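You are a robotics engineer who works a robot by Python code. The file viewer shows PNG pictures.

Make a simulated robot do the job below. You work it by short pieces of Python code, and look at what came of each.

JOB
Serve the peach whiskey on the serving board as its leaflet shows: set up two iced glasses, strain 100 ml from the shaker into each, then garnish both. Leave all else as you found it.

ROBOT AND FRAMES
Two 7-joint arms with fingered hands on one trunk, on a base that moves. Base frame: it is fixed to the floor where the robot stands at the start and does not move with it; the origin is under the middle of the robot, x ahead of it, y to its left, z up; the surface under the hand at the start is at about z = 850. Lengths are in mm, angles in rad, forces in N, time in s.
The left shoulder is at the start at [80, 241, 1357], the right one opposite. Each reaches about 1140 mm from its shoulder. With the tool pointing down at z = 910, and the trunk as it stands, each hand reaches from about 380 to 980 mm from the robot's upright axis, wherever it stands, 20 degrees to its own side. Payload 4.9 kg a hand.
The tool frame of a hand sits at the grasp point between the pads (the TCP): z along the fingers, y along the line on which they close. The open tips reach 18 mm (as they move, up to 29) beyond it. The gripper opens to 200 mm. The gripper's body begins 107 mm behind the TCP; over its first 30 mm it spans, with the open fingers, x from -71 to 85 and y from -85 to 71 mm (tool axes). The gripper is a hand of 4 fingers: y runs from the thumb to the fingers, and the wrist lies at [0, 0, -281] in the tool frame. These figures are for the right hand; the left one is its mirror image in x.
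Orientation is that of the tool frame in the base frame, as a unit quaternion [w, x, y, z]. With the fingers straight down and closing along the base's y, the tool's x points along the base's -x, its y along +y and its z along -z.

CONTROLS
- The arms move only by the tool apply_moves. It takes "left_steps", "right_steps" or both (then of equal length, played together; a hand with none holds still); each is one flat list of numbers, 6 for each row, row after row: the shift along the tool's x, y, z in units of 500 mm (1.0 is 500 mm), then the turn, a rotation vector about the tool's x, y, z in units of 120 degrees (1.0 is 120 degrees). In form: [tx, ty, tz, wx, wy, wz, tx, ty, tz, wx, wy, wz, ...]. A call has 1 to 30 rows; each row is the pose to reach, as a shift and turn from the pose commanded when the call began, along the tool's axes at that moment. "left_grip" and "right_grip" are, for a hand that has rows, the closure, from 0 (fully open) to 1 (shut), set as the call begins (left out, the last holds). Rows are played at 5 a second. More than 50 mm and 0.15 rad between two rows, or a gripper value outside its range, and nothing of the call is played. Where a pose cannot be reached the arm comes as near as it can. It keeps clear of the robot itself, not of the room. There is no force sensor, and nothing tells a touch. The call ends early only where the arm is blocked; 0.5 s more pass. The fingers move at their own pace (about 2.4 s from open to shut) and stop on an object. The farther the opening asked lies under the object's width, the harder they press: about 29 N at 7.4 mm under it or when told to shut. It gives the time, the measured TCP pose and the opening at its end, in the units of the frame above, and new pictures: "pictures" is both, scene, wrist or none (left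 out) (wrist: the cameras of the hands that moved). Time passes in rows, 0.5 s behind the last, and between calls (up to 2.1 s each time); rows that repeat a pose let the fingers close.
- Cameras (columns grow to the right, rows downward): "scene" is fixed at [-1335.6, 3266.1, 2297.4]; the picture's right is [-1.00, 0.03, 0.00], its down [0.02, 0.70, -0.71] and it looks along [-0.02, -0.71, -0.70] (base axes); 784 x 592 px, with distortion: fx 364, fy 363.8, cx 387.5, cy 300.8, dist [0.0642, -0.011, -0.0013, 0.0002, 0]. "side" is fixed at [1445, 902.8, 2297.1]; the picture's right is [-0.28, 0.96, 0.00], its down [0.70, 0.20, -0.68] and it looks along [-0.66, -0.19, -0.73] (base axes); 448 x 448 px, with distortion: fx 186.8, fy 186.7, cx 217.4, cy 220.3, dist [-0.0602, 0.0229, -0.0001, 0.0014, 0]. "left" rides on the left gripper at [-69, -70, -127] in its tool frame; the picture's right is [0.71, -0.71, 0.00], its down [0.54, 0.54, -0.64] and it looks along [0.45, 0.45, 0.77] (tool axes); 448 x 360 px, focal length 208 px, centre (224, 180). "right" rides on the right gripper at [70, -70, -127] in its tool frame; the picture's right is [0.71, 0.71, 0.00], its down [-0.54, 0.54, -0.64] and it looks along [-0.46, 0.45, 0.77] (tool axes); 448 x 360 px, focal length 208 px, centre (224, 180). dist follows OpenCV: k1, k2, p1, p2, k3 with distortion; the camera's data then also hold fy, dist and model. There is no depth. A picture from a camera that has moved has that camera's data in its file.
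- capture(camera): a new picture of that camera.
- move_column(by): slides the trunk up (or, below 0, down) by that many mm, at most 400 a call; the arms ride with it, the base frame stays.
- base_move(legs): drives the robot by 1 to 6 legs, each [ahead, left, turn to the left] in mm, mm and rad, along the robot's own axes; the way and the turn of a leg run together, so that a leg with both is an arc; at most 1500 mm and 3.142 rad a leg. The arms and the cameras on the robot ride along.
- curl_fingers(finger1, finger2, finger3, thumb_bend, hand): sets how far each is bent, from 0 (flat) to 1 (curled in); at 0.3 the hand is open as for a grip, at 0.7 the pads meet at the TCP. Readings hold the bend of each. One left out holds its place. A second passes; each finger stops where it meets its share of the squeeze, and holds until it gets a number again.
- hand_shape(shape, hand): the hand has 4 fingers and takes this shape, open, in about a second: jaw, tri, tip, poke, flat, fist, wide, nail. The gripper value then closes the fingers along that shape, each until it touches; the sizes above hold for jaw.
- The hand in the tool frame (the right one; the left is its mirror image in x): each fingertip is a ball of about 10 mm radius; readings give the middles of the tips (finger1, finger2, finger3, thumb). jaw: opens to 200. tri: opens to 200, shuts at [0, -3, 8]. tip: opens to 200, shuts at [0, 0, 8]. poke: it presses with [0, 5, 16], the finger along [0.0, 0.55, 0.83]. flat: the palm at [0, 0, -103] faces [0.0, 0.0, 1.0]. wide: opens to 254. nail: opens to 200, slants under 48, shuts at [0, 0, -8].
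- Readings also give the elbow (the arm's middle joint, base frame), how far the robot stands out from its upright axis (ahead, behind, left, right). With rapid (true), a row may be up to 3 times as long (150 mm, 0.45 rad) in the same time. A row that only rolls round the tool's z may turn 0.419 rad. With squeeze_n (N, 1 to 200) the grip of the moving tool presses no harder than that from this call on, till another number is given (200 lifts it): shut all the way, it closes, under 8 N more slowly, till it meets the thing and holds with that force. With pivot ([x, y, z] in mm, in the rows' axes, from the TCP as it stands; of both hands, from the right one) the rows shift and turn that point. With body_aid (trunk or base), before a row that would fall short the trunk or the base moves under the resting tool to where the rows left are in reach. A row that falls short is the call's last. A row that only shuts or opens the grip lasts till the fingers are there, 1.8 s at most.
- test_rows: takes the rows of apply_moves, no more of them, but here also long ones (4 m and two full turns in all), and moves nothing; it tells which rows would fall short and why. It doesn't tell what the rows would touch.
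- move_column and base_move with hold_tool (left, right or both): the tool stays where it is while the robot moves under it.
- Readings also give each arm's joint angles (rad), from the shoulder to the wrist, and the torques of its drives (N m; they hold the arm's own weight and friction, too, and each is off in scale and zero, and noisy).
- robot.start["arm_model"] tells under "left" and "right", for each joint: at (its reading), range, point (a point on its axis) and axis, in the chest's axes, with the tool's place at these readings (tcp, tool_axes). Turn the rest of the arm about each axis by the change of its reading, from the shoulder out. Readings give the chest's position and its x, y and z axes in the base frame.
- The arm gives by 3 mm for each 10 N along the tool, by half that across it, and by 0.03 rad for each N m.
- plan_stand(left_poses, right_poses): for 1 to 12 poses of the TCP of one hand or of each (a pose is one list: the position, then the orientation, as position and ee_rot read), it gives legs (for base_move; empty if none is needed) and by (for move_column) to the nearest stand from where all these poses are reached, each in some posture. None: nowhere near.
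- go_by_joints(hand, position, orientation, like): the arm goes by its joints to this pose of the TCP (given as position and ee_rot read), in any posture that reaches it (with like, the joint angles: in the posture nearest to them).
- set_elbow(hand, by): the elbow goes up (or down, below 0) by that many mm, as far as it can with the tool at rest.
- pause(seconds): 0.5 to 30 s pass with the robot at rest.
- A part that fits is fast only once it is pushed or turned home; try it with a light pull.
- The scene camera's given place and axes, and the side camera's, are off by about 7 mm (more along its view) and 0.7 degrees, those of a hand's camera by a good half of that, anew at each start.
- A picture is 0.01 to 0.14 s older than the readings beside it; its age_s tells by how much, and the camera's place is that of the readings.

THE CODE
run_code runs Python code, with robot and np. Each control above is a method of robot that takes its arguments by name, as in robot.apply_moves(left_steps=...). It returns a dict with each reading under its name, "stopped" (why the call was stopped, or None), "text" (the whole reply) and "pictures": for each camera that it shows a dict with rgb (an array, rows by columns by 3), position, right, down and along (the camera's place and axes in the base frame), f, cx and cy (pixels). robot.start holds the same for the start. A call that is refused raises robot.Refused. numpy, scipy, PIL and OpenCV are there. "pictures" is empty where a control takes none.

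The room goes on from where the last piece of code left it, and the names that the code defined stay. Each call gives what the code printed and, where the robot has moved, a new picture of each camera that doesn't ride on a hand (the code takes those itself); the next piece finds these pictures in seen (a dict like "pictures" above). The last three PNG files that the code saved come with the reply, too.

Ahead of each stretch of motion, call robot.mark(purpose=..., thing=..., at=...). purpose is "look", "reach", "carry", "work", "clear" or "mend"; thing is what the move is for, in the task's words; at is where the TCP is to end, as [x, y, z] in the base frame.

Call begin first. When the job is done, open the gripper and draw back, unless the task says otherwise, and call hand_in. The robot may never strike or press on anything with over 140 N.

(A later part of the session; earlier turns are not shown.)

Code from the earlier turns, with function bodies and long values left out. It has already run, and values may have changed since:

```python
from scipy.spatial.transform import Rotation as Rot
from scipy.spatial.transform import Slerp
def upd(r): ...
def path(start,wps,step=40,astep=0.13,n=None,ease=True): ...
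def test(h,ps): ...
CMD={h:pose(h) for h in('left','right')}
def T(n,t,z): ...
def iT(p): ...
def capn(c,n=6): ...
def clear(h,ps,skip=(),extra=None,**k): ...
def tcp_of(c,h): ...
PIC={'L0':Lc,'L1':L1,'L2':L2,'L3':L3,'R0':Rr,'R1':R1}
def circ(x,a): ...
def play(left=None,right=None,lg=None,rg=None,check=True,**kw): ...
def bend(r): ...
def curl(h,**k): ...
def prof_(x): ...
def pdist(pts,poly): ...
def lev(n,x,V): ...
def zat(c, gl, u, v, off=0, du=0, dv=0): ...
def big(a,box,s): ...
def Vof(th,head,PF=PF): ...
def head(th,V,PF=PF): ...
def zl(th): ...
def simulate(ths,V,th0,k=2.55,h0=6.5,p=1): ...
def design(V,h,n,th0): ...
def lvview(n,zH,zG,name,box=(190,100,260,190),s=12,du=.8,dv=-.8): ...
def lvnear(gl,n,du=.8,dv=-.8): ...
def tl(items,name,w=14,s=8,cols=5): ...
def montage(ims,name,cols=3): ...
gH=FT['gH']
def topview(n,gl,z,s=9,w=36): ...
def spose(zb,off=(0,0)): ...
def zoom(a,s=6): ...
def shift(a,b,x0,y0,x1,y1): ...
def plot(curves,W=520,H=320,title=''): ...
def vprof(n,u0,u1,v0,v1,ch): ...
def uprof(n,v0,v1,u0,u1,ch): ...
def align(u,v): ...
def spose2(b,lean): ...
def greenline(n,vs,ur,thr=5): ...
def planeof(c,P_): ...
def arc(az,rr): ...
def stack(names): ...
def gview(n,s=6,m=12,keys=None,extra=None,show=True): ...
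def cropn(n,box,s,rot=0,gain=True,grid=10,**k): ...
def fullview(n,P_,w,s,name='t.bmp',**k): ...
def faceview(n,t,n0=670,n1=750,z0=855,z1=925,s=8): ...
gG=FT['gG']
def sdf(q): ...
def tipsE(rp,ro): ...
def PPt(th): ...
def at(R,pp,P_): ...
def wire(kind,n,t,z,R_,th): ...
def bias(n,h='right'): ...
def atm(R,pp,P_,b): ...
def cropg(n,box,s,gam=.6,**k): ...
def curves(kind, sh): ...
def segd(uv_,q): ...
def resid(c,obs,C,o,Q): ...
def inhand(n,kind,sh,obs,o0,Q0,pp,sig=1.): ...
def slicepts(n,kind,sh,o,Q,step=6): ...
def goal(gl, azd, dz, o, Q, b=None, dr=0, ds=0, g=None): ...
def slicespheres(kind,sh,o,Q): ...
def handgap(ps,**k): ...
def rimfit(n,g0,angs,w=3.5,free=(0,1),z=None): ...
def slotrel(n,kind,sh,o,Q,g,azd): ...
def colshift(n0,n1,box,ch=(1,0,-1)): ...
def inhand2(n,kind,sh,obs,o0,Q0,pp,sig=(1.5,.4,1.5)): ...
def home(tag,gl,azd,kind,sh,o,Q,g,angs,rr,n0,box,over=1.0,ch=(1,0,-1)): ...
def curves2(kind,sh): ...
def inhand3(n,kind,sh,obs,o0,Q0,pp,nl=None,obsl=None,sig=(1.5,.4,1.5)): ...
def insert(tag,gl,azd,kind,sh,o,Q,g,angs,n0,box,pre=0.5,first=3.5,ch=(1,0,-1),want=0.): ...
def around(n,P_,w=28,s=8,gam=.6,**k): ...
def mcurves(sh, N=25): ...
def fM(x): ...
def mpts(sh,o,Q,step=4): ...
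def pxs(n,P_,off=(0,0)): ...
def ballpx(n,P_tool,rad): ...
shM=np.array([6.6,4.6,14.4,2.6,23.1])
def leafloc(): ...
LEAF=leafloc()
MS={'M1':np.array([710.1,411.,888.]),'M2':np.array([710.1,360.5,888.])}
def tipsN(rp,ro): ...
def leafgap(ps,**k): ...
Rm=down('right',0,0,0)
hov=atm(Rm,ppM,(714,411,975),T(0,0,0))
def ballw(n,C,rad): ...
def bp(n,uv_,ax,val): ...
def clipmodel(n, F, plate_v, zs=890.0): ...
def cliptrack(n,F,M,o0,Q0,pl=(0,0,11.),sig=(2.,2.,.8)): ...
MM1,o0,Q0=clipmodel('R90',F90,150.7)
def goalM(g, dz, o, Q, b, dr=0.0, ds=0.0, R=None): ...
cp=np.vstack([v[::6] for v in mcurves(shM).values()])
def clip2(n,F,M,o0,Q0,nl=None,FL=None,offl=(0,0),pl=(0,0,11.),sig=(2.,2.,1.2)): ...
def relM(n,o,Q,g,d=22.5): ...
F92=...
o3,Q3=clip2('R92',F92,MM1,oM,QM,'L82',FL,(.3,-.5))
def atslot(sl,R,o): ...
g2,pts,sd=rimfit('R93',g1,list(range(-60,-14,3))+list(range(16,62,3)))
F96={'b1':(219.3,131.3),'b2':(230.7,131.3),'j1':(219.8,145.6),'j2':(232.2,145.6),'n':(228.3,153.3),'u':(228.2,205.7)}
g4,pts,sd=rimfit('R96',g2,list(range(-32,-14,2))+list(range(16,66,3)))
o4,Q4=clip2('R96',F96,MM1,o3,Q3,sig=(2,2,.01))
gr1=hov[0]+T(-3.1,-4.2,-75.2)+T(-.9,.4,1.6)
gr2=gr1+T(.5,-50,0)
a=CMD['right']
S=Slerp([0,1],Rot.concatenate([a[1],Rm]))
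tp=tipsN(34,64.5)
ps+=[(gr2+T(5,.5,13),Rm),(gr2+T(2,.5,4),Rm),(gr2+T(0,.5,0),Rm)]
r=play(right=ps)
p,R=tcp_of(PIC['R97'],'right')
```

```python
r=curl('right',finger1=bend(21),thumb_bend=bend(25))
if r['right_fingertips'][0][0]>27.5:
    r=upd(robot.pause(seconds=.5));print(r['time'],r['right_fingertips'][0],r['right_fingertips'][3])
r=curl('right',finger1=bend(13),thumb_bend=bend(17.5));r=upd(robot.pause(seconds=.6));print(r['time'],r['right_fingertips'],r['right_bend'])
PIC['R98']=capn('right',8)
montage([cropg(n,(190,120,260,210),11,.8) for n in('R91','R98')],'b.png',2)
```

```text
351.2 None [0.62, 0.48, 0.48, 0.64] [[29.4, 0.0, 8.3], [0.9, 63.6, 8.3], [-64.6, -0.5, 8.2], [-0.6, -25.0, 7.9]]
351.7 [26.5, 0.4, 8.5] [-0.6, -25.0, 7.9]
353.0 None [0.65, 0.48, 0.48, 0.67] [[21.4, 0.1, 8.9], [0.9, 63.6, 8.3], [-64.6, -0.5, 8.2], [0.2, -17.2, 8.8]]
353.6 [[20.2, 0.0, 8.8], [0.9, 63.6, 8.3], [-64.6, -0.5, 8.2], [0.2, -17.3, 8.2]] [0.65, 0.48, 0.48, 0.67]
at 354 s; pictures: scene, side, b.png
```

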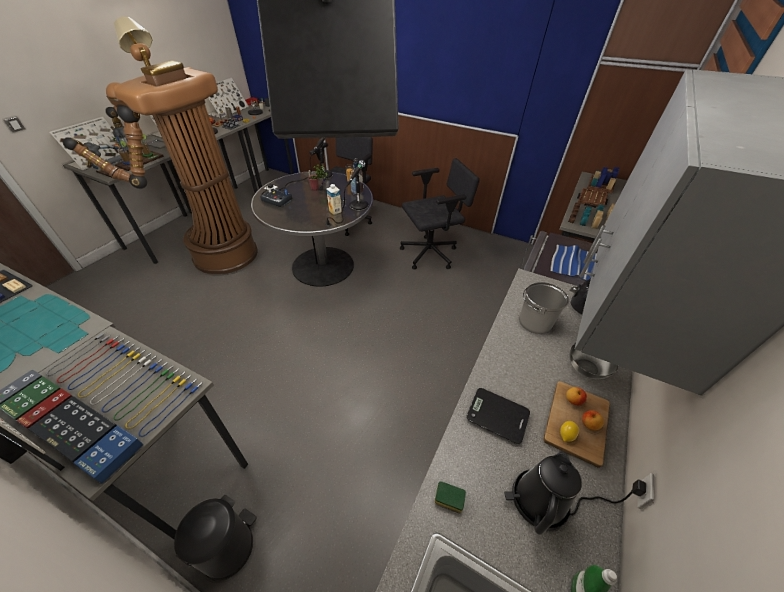

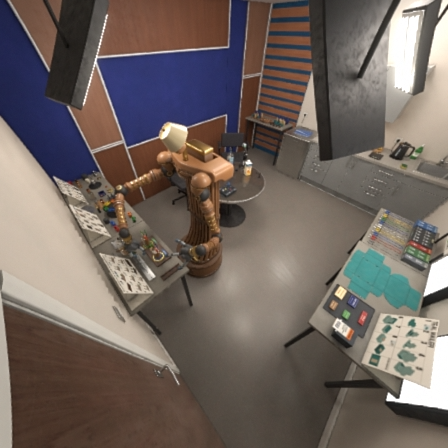

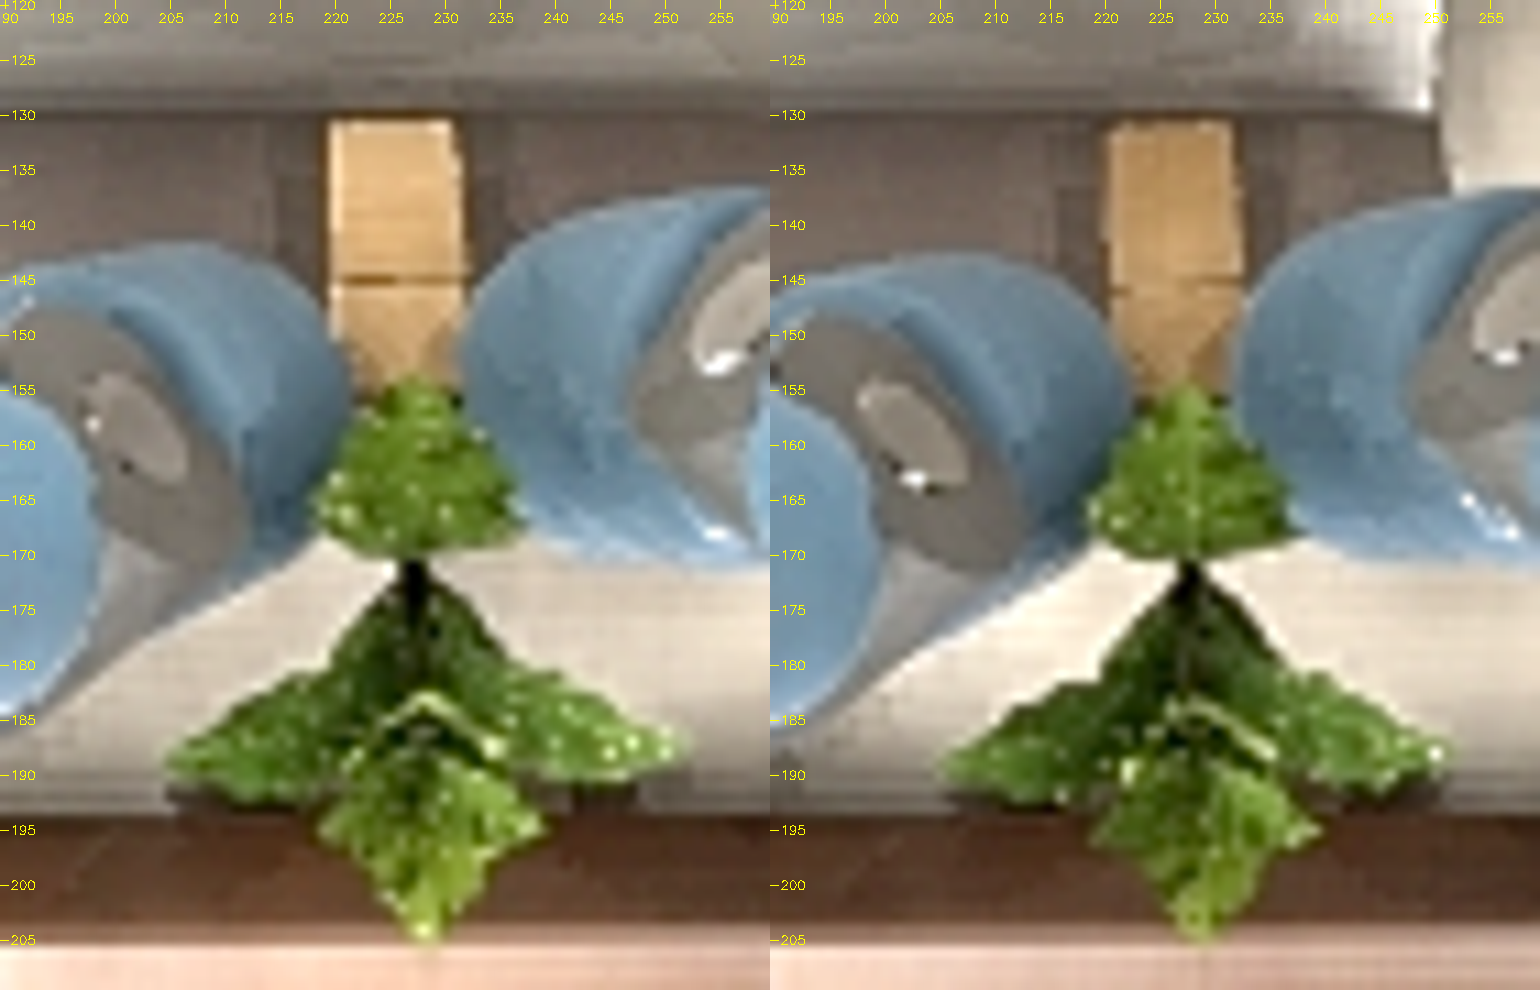

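```python
M2home=MS.pop('M2')
bG=T(1.,-1.7,.3);hv2=goalM(gG,22.5+5.5,o3,Q3,bG,dr=-1.);a=CMD['right'];S=Slerp([0,1],Rot.concatenate([a[1],hv2[1]]))
ps=[(a[0]+T(0,0,z),a[1]) for z in(3,10,22,42)]
ps+=path(ps[-1],[(a[0]+T(-2,-2,95),S(.2)),(T(672,335,1074),S(.6)),(T(622,315,1086),S(.95)),(hv2[0]+T(4,0,12),hv2[1]),hv2],step=30)
ex=np.c_[o3+Q3.apply(np.vstack([cp,LEAF])),np.zeros(len(cp)+len(LEAF))]
cl=clear('right',ps[3:],tips=tipsN(19,64.5),extra=ex);print(len(ps),cl,leafgap(ps,tips=tipsN(19,64.5)));print([iT(p).round().tolist() for p,R in ps[-5:]])
assert min(v[0] for k,v in cl.items())>=5
robot.mark(purpose='carry',thing='mint sprig to the back of the guest glass',at=np.round(goalM(gG,0,o3,Q3,bG)[0]).tolist())
r=play(right=ps);print(r['right_fingertips'])
PIC['R99']=capn('right',8);PIC['L88']=capn('left',8)
print(np.round(iT(bias('R99')),1))
g5,pts,sd=rimfit('R99',gG,list(range(-63,-14,3))+list(range(16,64,3)));print(g5,sd,len(pts));print(*relM('R99',o3,Q3,g5))
p,R=tcp_of(PIC['R99'],'right');fp=pxs('R99',iT(p+R.apply(o3+Q3.apply(np.array(list(MM1.values()))))))
montage([cropg('R93',(185,110,265,210),10,.8),cropg('R99',(185,110,265,210),10,.8,px=np.vstack([fp,pts]))],'b.png',2)
montage([cropg('L88',(190,165,235,210),18,.8).rotate(180),cropg('L88',(190,165,235,210),18,.8,px=pxs('L88',np.vstack([mpts(shM,p+R.apply(o3),R*Q3,12),circ(g5,np.radians(np.arange(0,360,20.)))]),(.3,-.5))).rotate(180)],'c.png',2)
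```

```text
13 {'shaker': (30, 0), 'glassG': (5, 9), 'cap': (33, 0), 'neck': (50, 2), 'rack': (57, 0), 'leaflet': (57, 0), 'plate': (24, 0), 'PG': (17, 9), 'LG': (18, 9), 'strawG': (15, 9)} {'MH': (65.9, 5)}
[[670.0, 334.0, 1075.0], [644.0, 323.0, 1083.0], [616.0, 314.0, 1086.0], [588.0, 313.0, 1077.0], [584.0, 313.0, 1065.0]]
right t 356.6 pos [ 662.6  -18.3 1063.7] err [ 0.2  2.5 -0.9] rot err 0.007 open 11.8 q [0.468, 1.681, -1.679, 1.902, 1.695, -1.484, -2.522] elbow [391.5, -309.7, 1399.7]
[[21.0, 0.2, 9.9], [0.9, 63.6, 8.3], [-64.6, -0.5, 8.2], [0.2, -17.3, 8.2]]
[ 1.5 -0.8  2.7]
[ 565.6  311.1 1017.3   28.3] 0.13506809769940423 20
[[-2.6  1.   3.1]
 [-2.5  1.1 25.6]] [-0.2  0.1 -0.4]
at 357 s; pictures: scene, side, b.png, c.png
```

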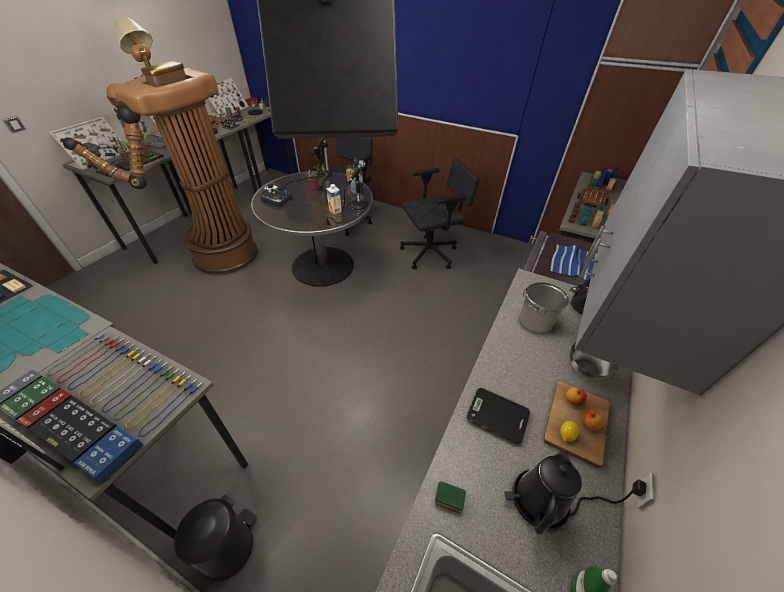

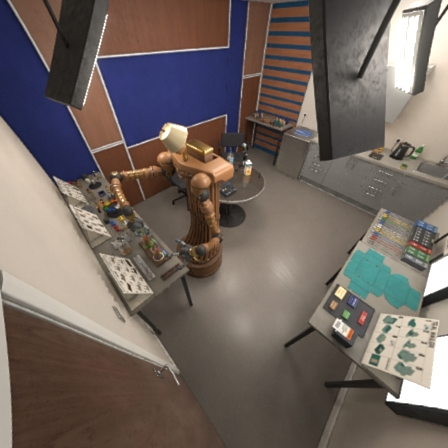

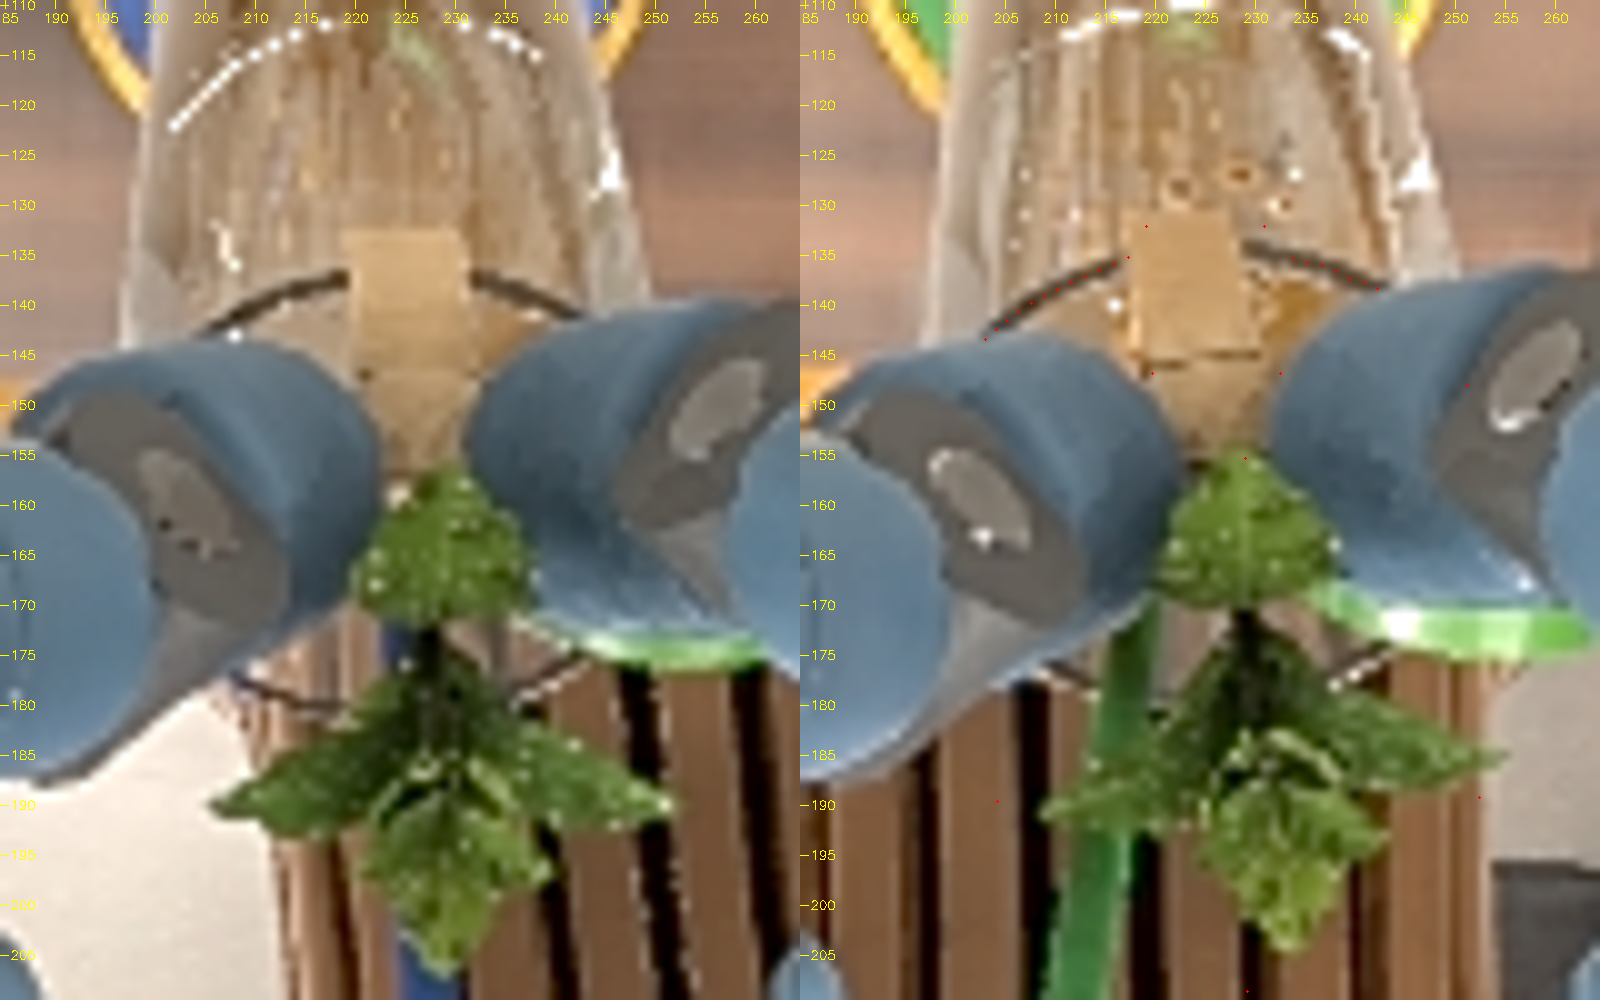

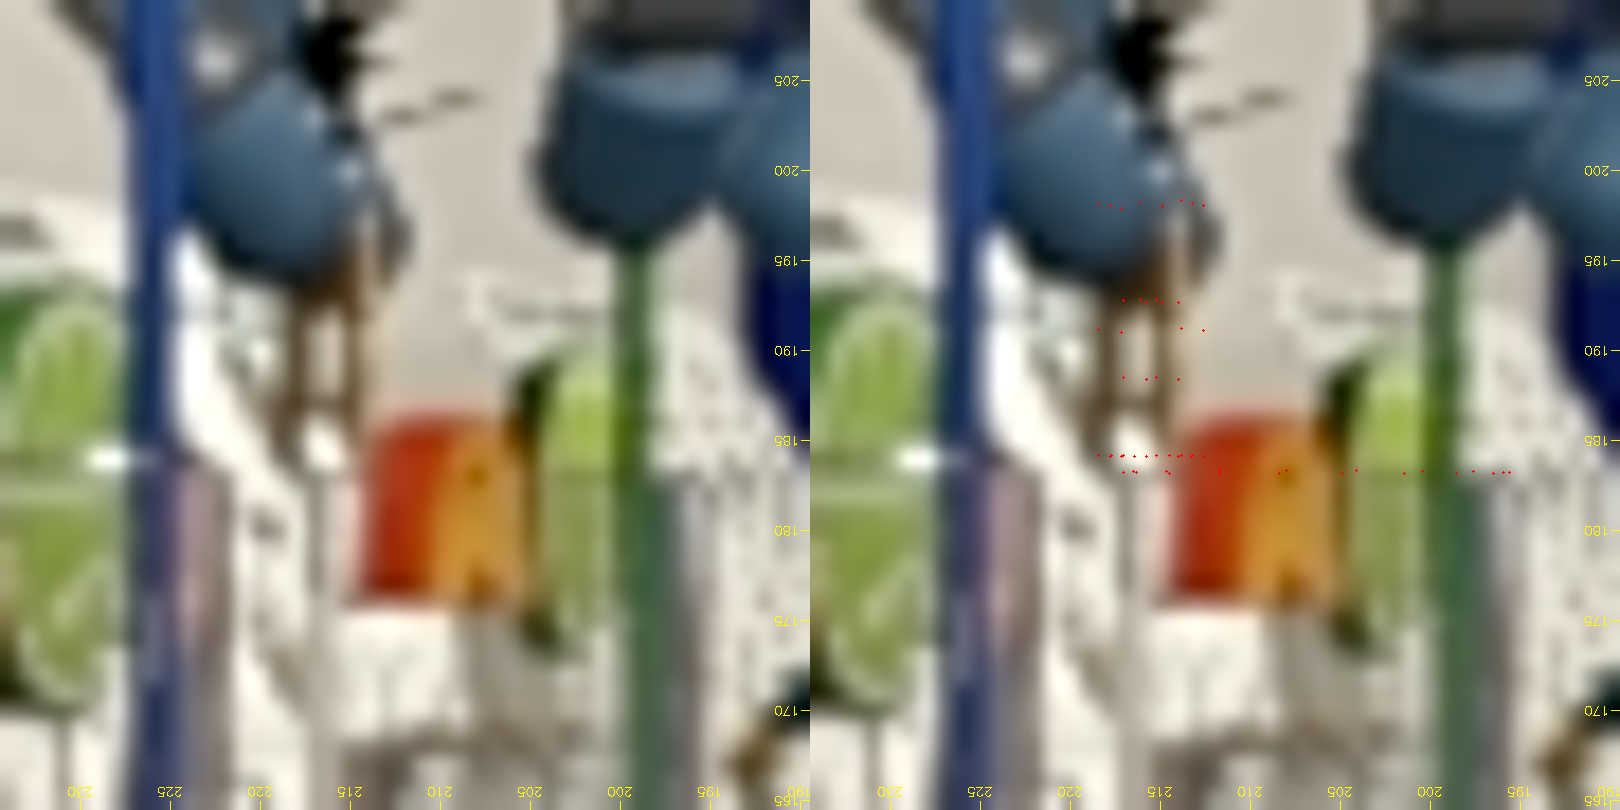

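```python
montage([cropg('R99',(208,122,244,162),22,1.),cropg('R99',(204,175,260,210),14,.8)],'a.png',2)
I=PIC['R99']['rgb'].astype(float)
for u in(218,222,226):print(u,np.round(I[127:135,u:u+2].mean(1)@[1,0,-1]),np.round(I[127:135,u:u+2].mean((1,2))))
cropg('L88',(208,176,226,198),40,1.).rotate(180).save('c.png')
```

```text
218 [37. 36. 39. 43. 48. 52. 53. 53.] [74. 72. 74. 69. 78. 75. 73. 74.]
222 [43. 42. 43. 48. 50. 52. 52. 53.] [77. 48. 59. 91. 77. 72. 70. 71.]
226 [48. 46. 42. 42. 46. 50. 52. 52.] [73. 69. 64. 65. 76. 73. 71. 72.]
at 357 s; pictures: a.png, c.png
```

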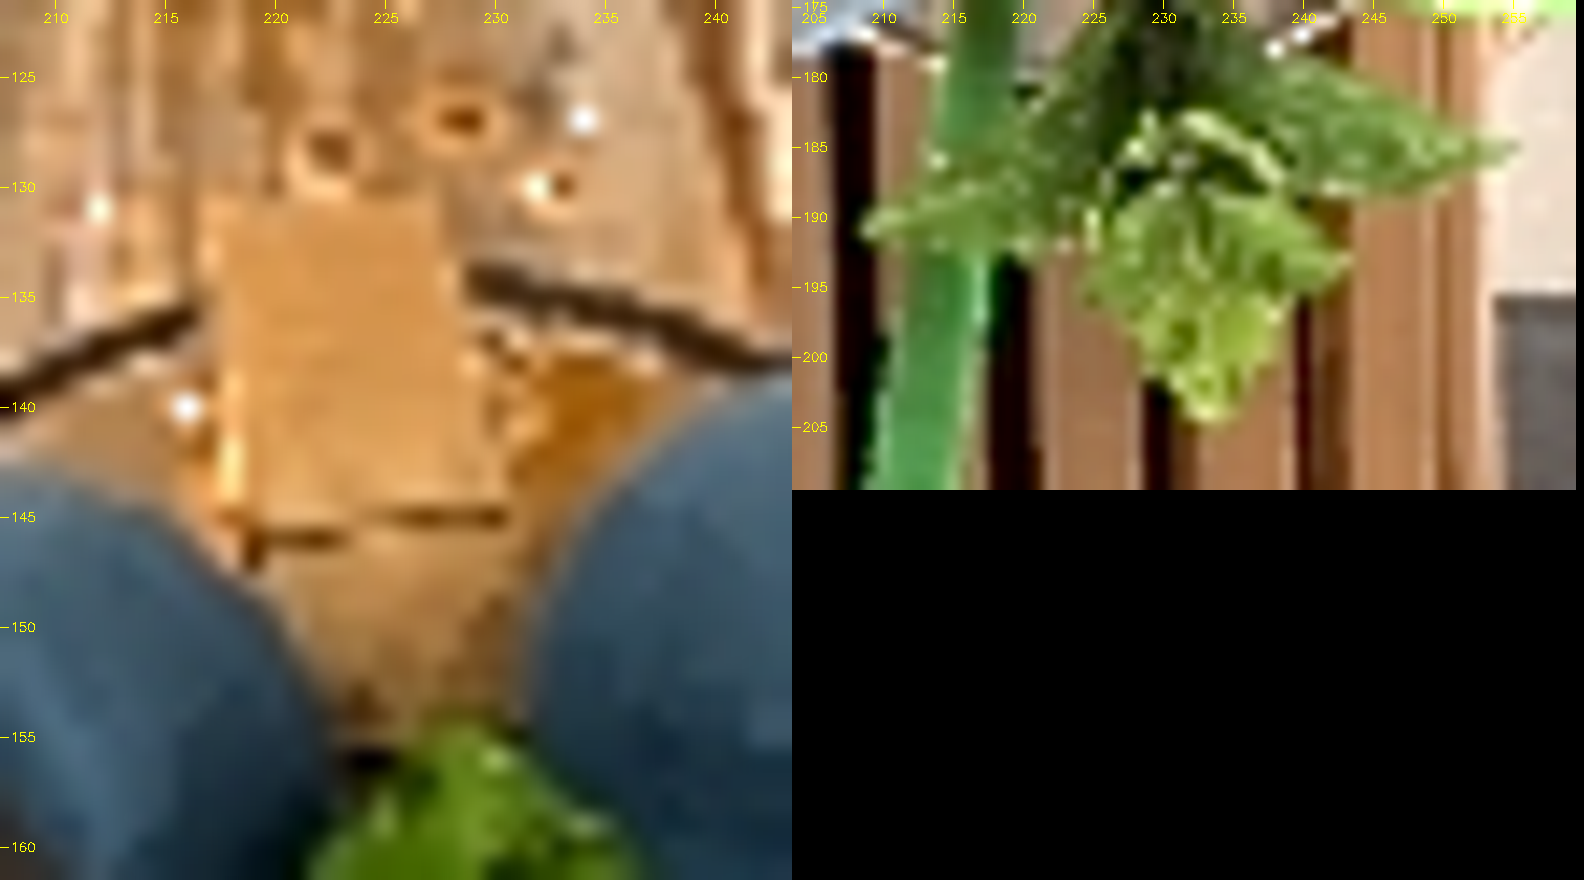

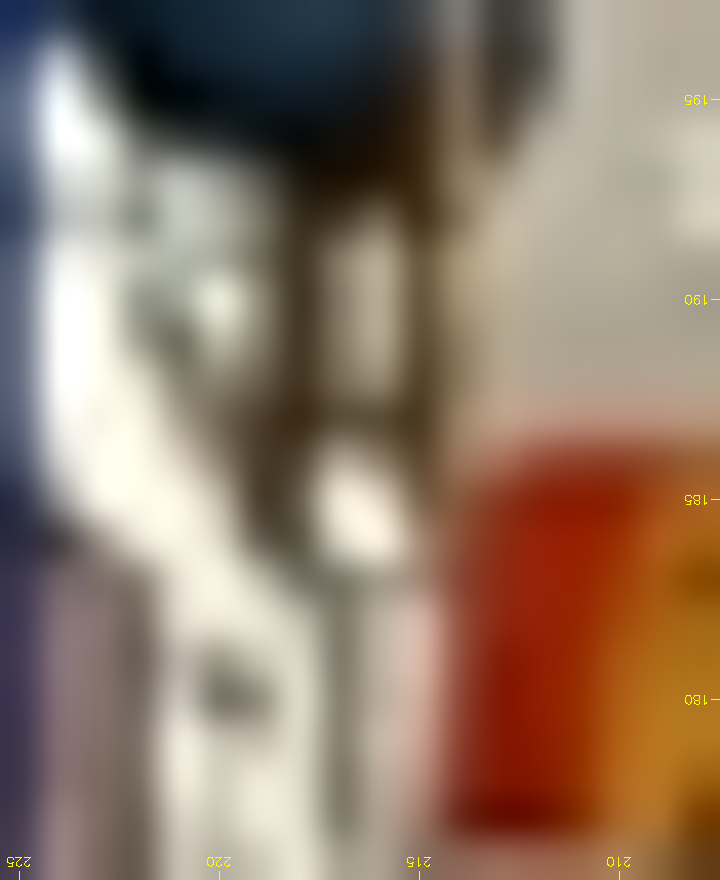

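```python
F99={'b1':(216.5,130.9),'b2':(227.7,129.9),'j1':(218.4,146.2),'j2':(230.8,144.7),'n':(229,153.6),'t1':(208,191),'t2':(255.5,185),'u':(233.7,205)}
o5,Q5=clip2('R99',F99,MM1,o3,Q3,sig=(2,2,.7));print(*relM('R99',o5,Q5,g5))
# the same measure on the first clip just before it entered
o_,Q_=clip2('R93',F92,MM1,o3,Q3,sig=(2,2,.7));print(*relM('R93',o_,Q_,g2))
```

```text
shift [ 1.  -0.1 -1. ] rot [ 3.8 -0.5  4.6] res [-1.4  1.1  0.7  0.3 -0.1 -1.2  1.1 -0.5 -0.6  0.2 -0.8 -1.2 -0.3 -0.1
  1.   2.6]
[[-1.4  3.2  2.2]
 [-1.5  1.7 24.6]] [ 3.6 -0.4  4.2]
shift [-0.3 -0.  -0.4] rot [-0.  -0.1  0.1] res [-1.2 -0.1  0.5 -0.   0.1  0.   1.1  0.4  0.  -0.3 -1.1 -0.6 -1.  -1.3
  0.9  1.8]
[[-0.5  0.1  2.4]
 [-0.4 -0.  24.9]] [ 0.1  0.4 -0.5]
at 357 s; pictures: none, as the robot has not moved
```

```python
a=CMD['right'];ob=o5+Q5.apply([0,0,-22.5]);sl=a[0]+a[1].apply(ob)
Rr=Rot.from_rotvec(T(*np.radians([-3.4,.3,-2.2])))*a[1]
ps=[atslot(sl+T(0,-.9,.4),Slerp([0,1],Rot.concatenate([a[1],Rr]))(.55),ob),atslot(sl+T(0,-1.7,0),Rr,ob)]
print(clear('right',ps+[(ps[-1][0]-[0,0,25],Rr)],tips=tipsN(19,64.5)))
r=play(right=ps);print(r['right_fingertips'])
PIC['R100']=capn('right',8);PIC['L89']=capn('left',8)
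print(np.round(iT(bias('R100')),1),'leaves',colshift('R99','R100',(222,183,256,208),(-.5,1,-.5)))
g6,pts,sd=rimfit('R100',g5,list(range(-63,-14,3))+list(range(19,64,3)));print(g6,sd,len(pts));print(*relM('R100',o5,Q5,g6))
p,R=tcp_of(PIC['R100'],'right');fp=pxs('R100',iT(p+R.apply(o5+Q5.apply(np.array(list(MM1.values()))))))
montage([cropg('R99',(185,110,265,210),10,.8),cropg('R100',(185,110,265,210),10,.8,px=np.vstack([fp,pts]))],'b.png',2)
montage([cropg(n,(205,174,229,200),30,1.).rotate(180) for n in('L88','L89')],'c.png',2)
```

```text
{'glassG': (2, 2), 'strawG': (16, 0), 'PG': (11, 2), 'LG': (14, 2)}
right t 357.2 pos [ 664.3  -17.5 1064.7] err [1.  2.4 0.2] rot err 0.005 open 11.8 q [0.433, 1.695, -1.691, 1.878, 1.705, -1.518, -2.478] elbow [403.6, -300.0, 1405.5]
[[21.0, 0.2, 9.9], [0.9, 63.6, 8.3], [-64.6, -0.5, 8.2], [0.2, -17.3, 8.2]]
[ 1.5 -1.5  1.5] leaves [-0.1  0. ]
[ 564.9  312.  1017.3   28.3] 0.12189688044286531 19
[[-0.5  1.5  3.4]
 [-0.6  1.4 25.9]] [ 0.5 -0.4  2.3]
at 357 s; pictures: scene, side, b.png, c.png
```

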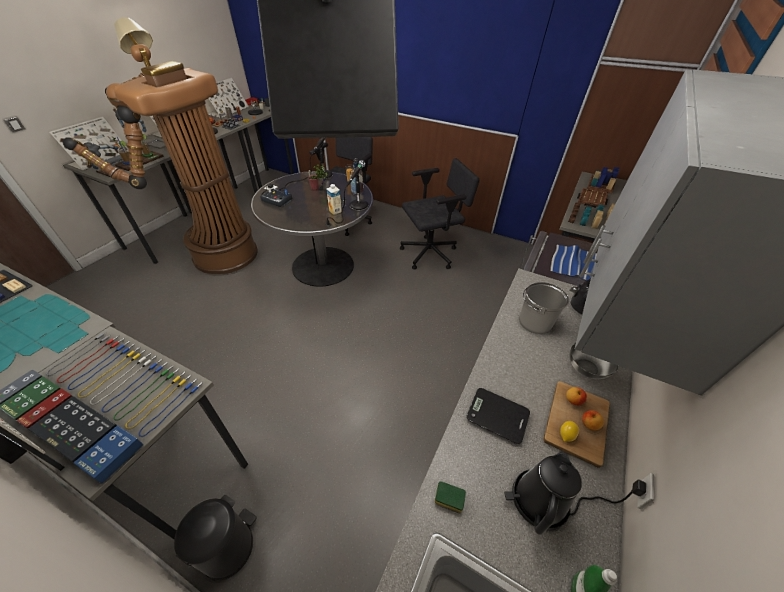

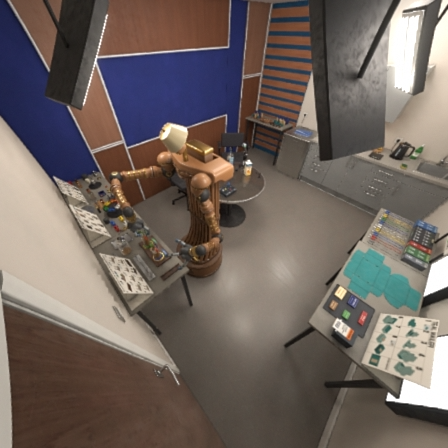

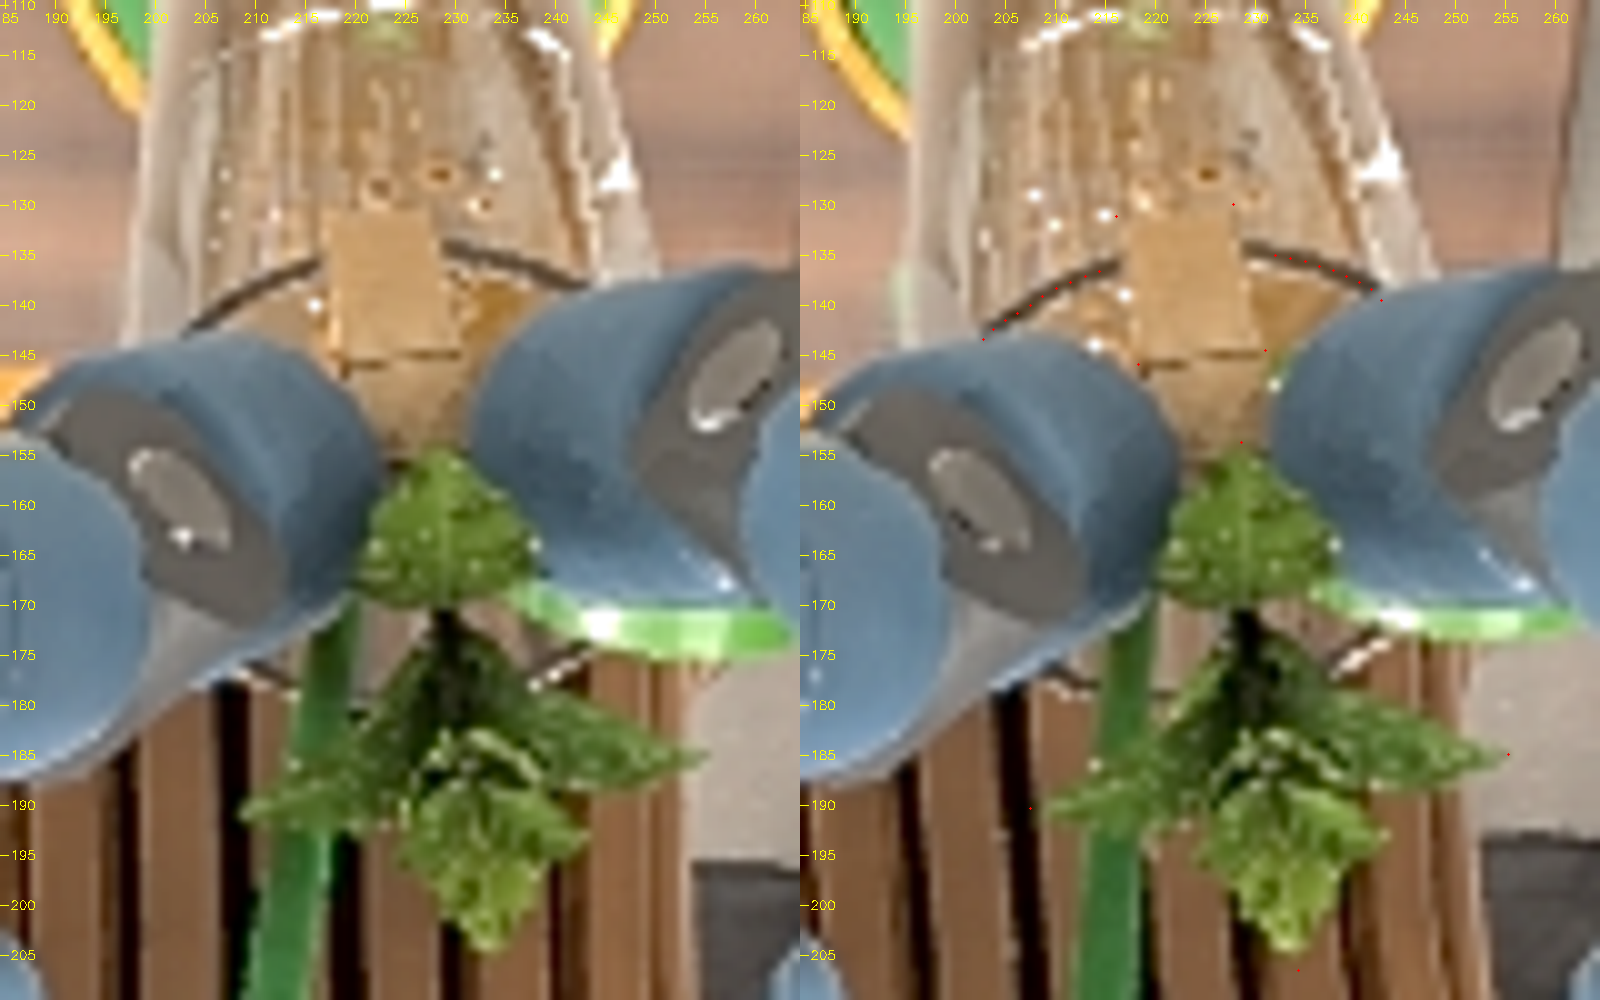

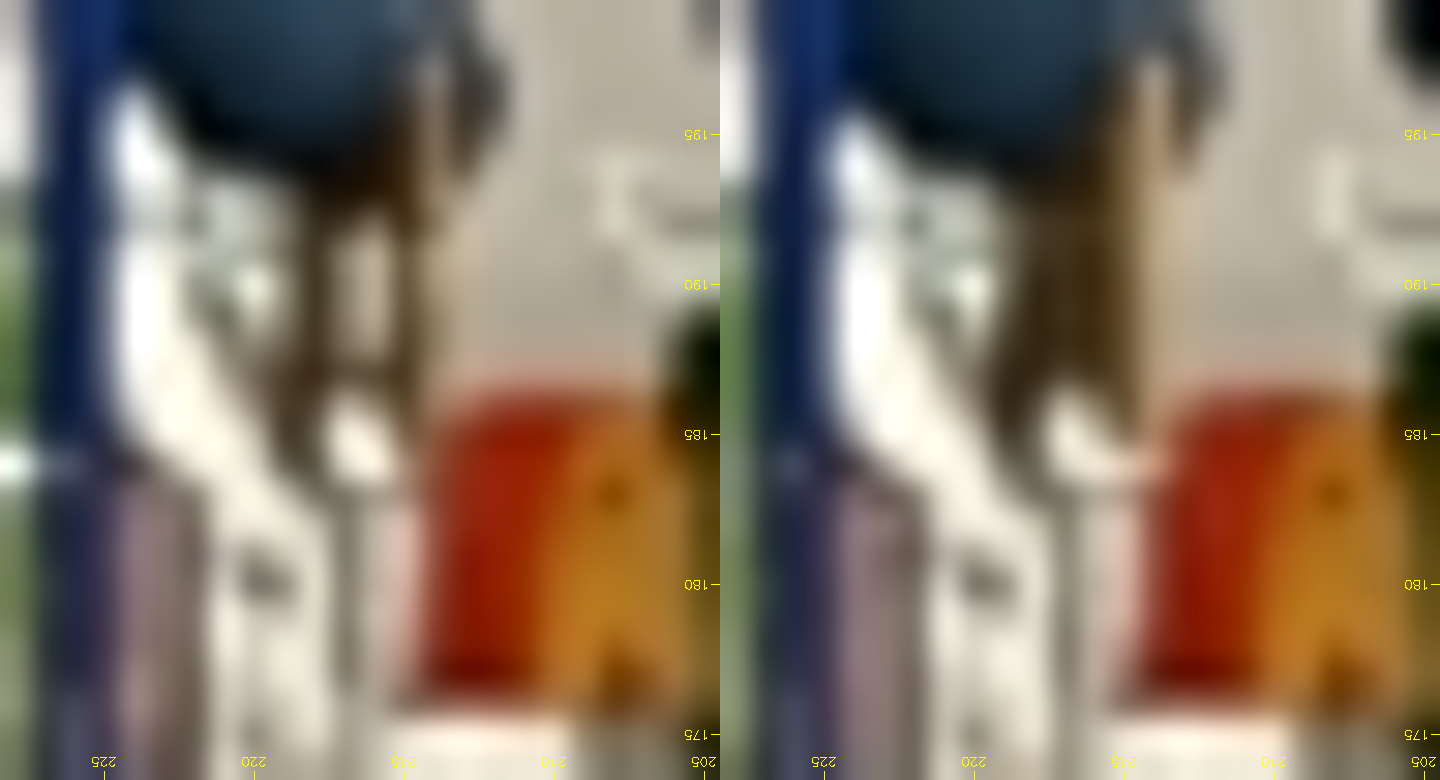

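```python
a=CMD['right'];r=play(right=[(a[0]+T(dn_,0,-z),a[1]) for dn_,z in((-.6,2),(-.8,5),(-.8,9))]);print(r['right_fingertips'])
PIC['R101']=capn('right',8);PIC['L90']=capn('left',8)
print(np.round(iT(bias('R101')),1),'leaves',colshift('R100','R101',(222,186,256,208),(-.5,1,-.5)))
print(*relM('R101',o5,Q5,g6));print('glass shift',colshift('L89','L90',(202,173,214,186),(1,0,-1)))
montage([cropg(n,(185,110,265,210),10,.8) for n in('R100','R101')],'b.png',2)
montage([cropg(n,(195,170,229,205),22,1.).rotate(180) for n in('L89','L90')],'c.png',2)
```

```text
right t 358.1 pos [ 664.5  -17.5 1057. ] err [1.9 2.  1.5] rot err 0.003 open 11.8 q [0.431, 1.693, -1.709, 1.878, 1.698, -1.503, -2.477] elbow [405.4, -299.6, 1405.1]
[[21.0, 0.2, 9.9], [0.9, 63.6, 8.3], [-64.6, -0.5, 8.2], [0.2, -17.3, 8.2]]
[-0.1 -1.8  0.8] leaves [ 0. -0.]
[[ 0.3  1.8 -4.8]
 [ 0.2  1.6 17.7]] [ 0.5 -0.4  2.3]
glass shift [ 0.3 -0. ]
at 358 s; pictures: scene, side, b.png, c.png
```

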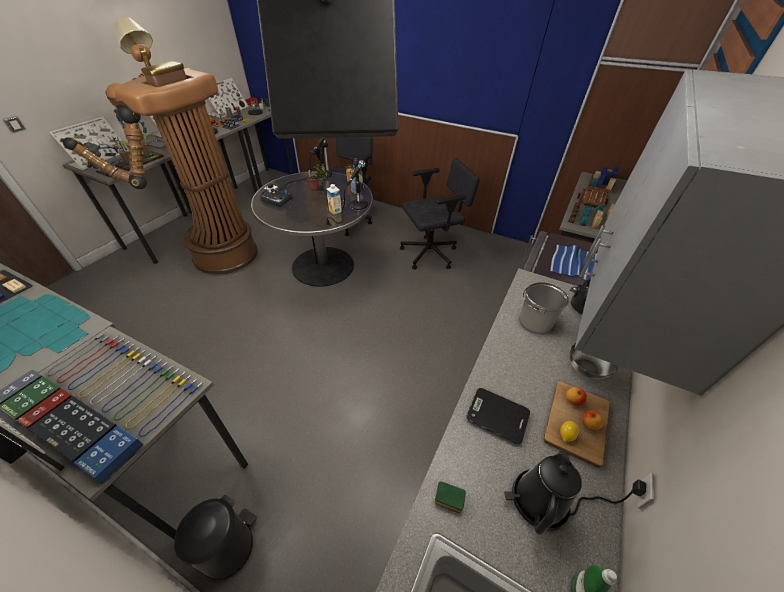

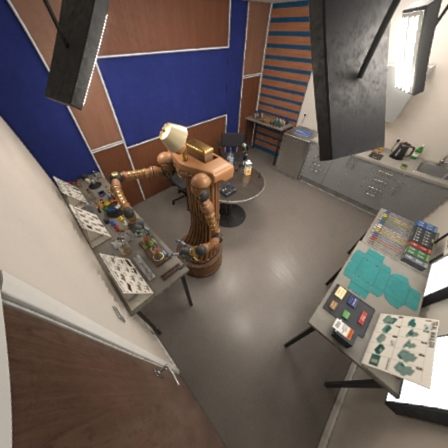

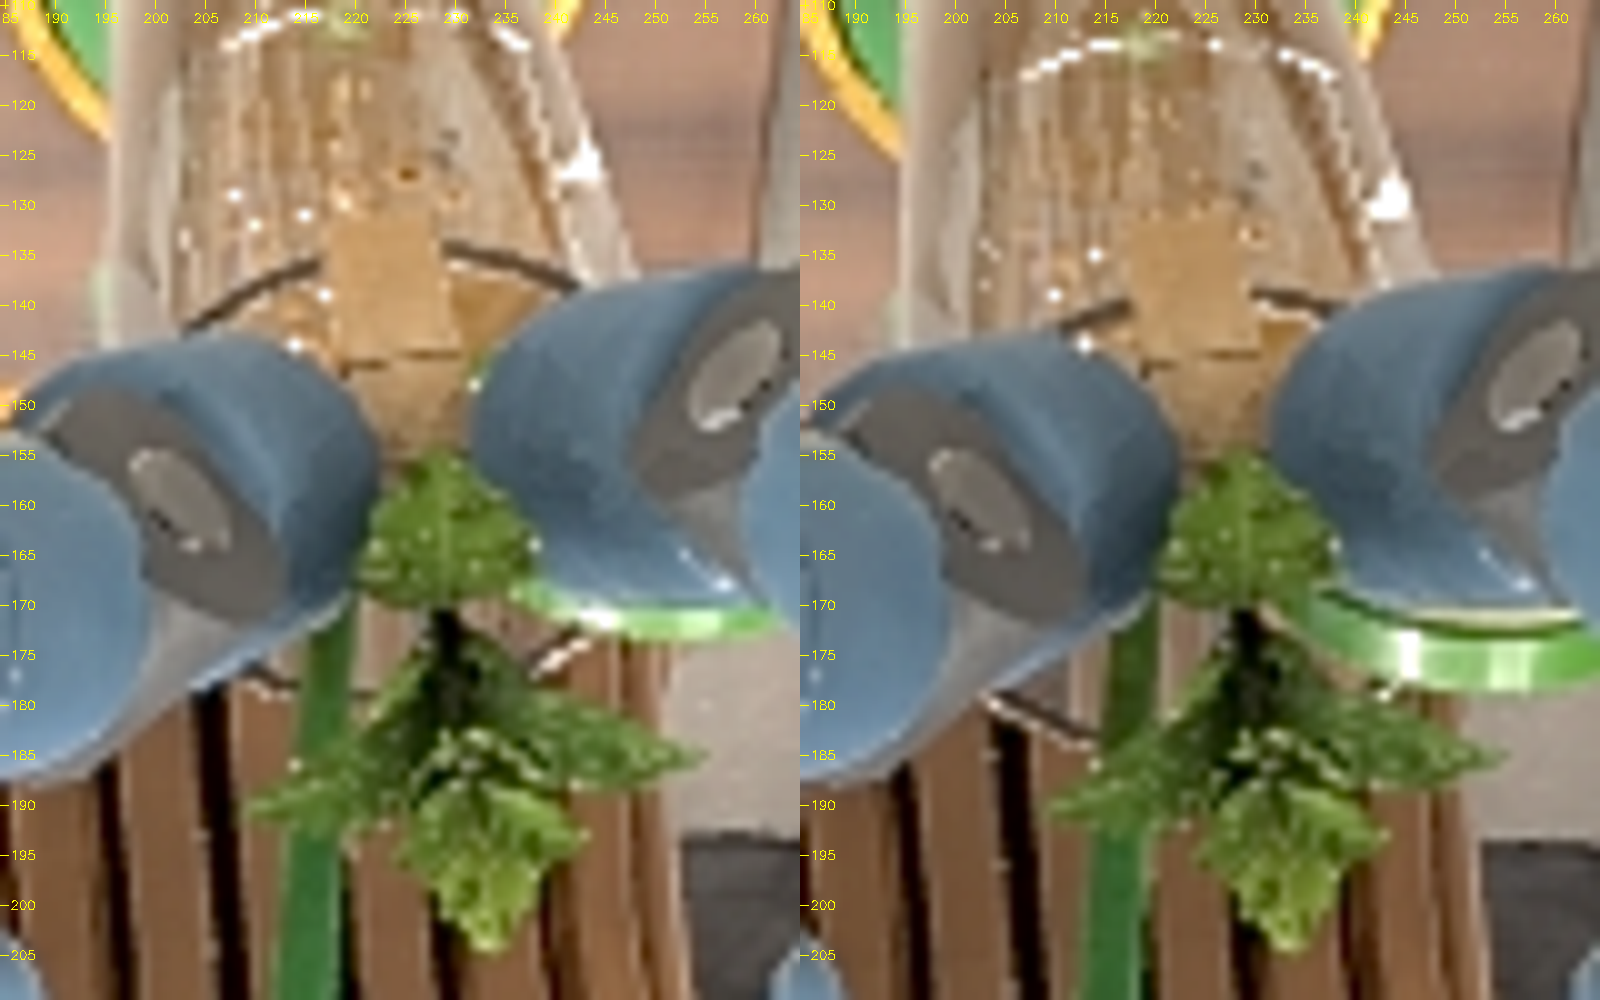

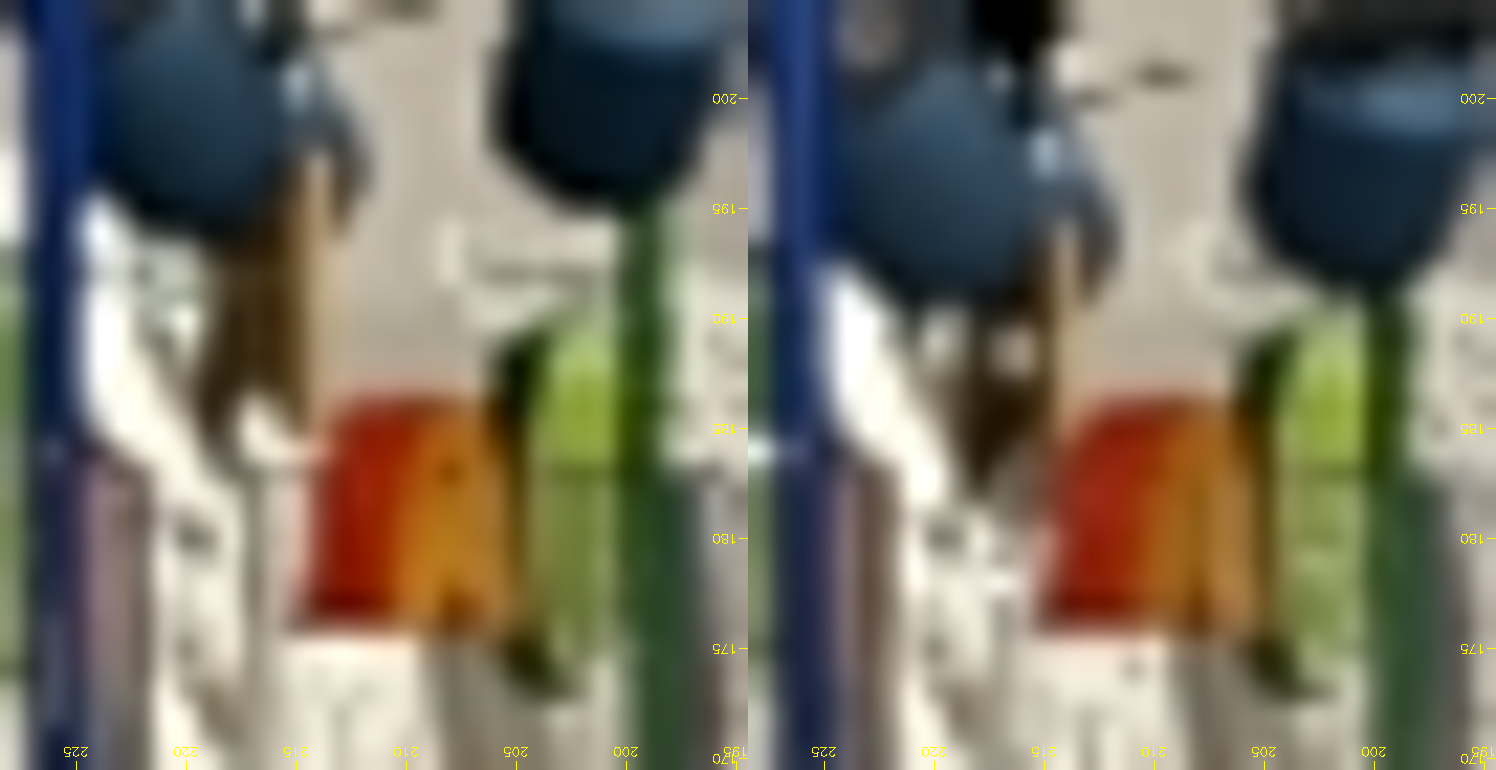

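```python
a=CMD['right'];r=play(right=[(a[0]+T(dn_,0,-z),a[1]) for dn_,z in((-.2,2),(-.5,6),(-.6,10.5),(-.6,14),(-.6,16))]);print(r['right_fingertips'])
PIC['R102']=capn('right',8);PIC['L91']=capn('left',8)
print(np.round(iT(bias('R102')),1),'leaves',colshift('R101','R102',(222,186,256,208),(-.5,1,-.5)))
print(*relM('R102',o5,Q5,g6));print('guest shift',colshift('L89','L91',(202,173,214,183),(1,0,-1)),'host shift',colshift('L89','L91',(232,170,250,183),(1,0,-1)))
montage([cropg(n,(175,110,275,210),8,.8) for n in('R101','R102')],'b.png',2)
montage([cropg(n,(195,170,229,205),22,1.).rotate(180) for n in('L90','L91')],'c.png',2)
```

```text
right t 359.5 pos [ 662.   -16.7 1040.7] err [-0.1  2.5  1.2] rot err 0.003 open 11.8 q [0.429, 1.67, -1.726, 1.88, 1.67, -1.492, -2.471] elbow [406.4, -297.2, 1397.5]
[[21.0, 0.2, 9.9], [0.9, 63.6, 8.3], [-64.6, -0.5, 8.2], [0.2, -17.3, 8.2]]
[ 1.4 -0.7  0.5] leaves [-0.2  1. ]
[[ -1.8   0.8 -20.5]
 [ -1.9   0.6   2. ]] [ 0.6 -0.4  2.3]
guest shift [ 0.1 -0. ] host shift [ 0.1 -0.1]
at 360 s; pictures: scene, side, b.png, c.png
```

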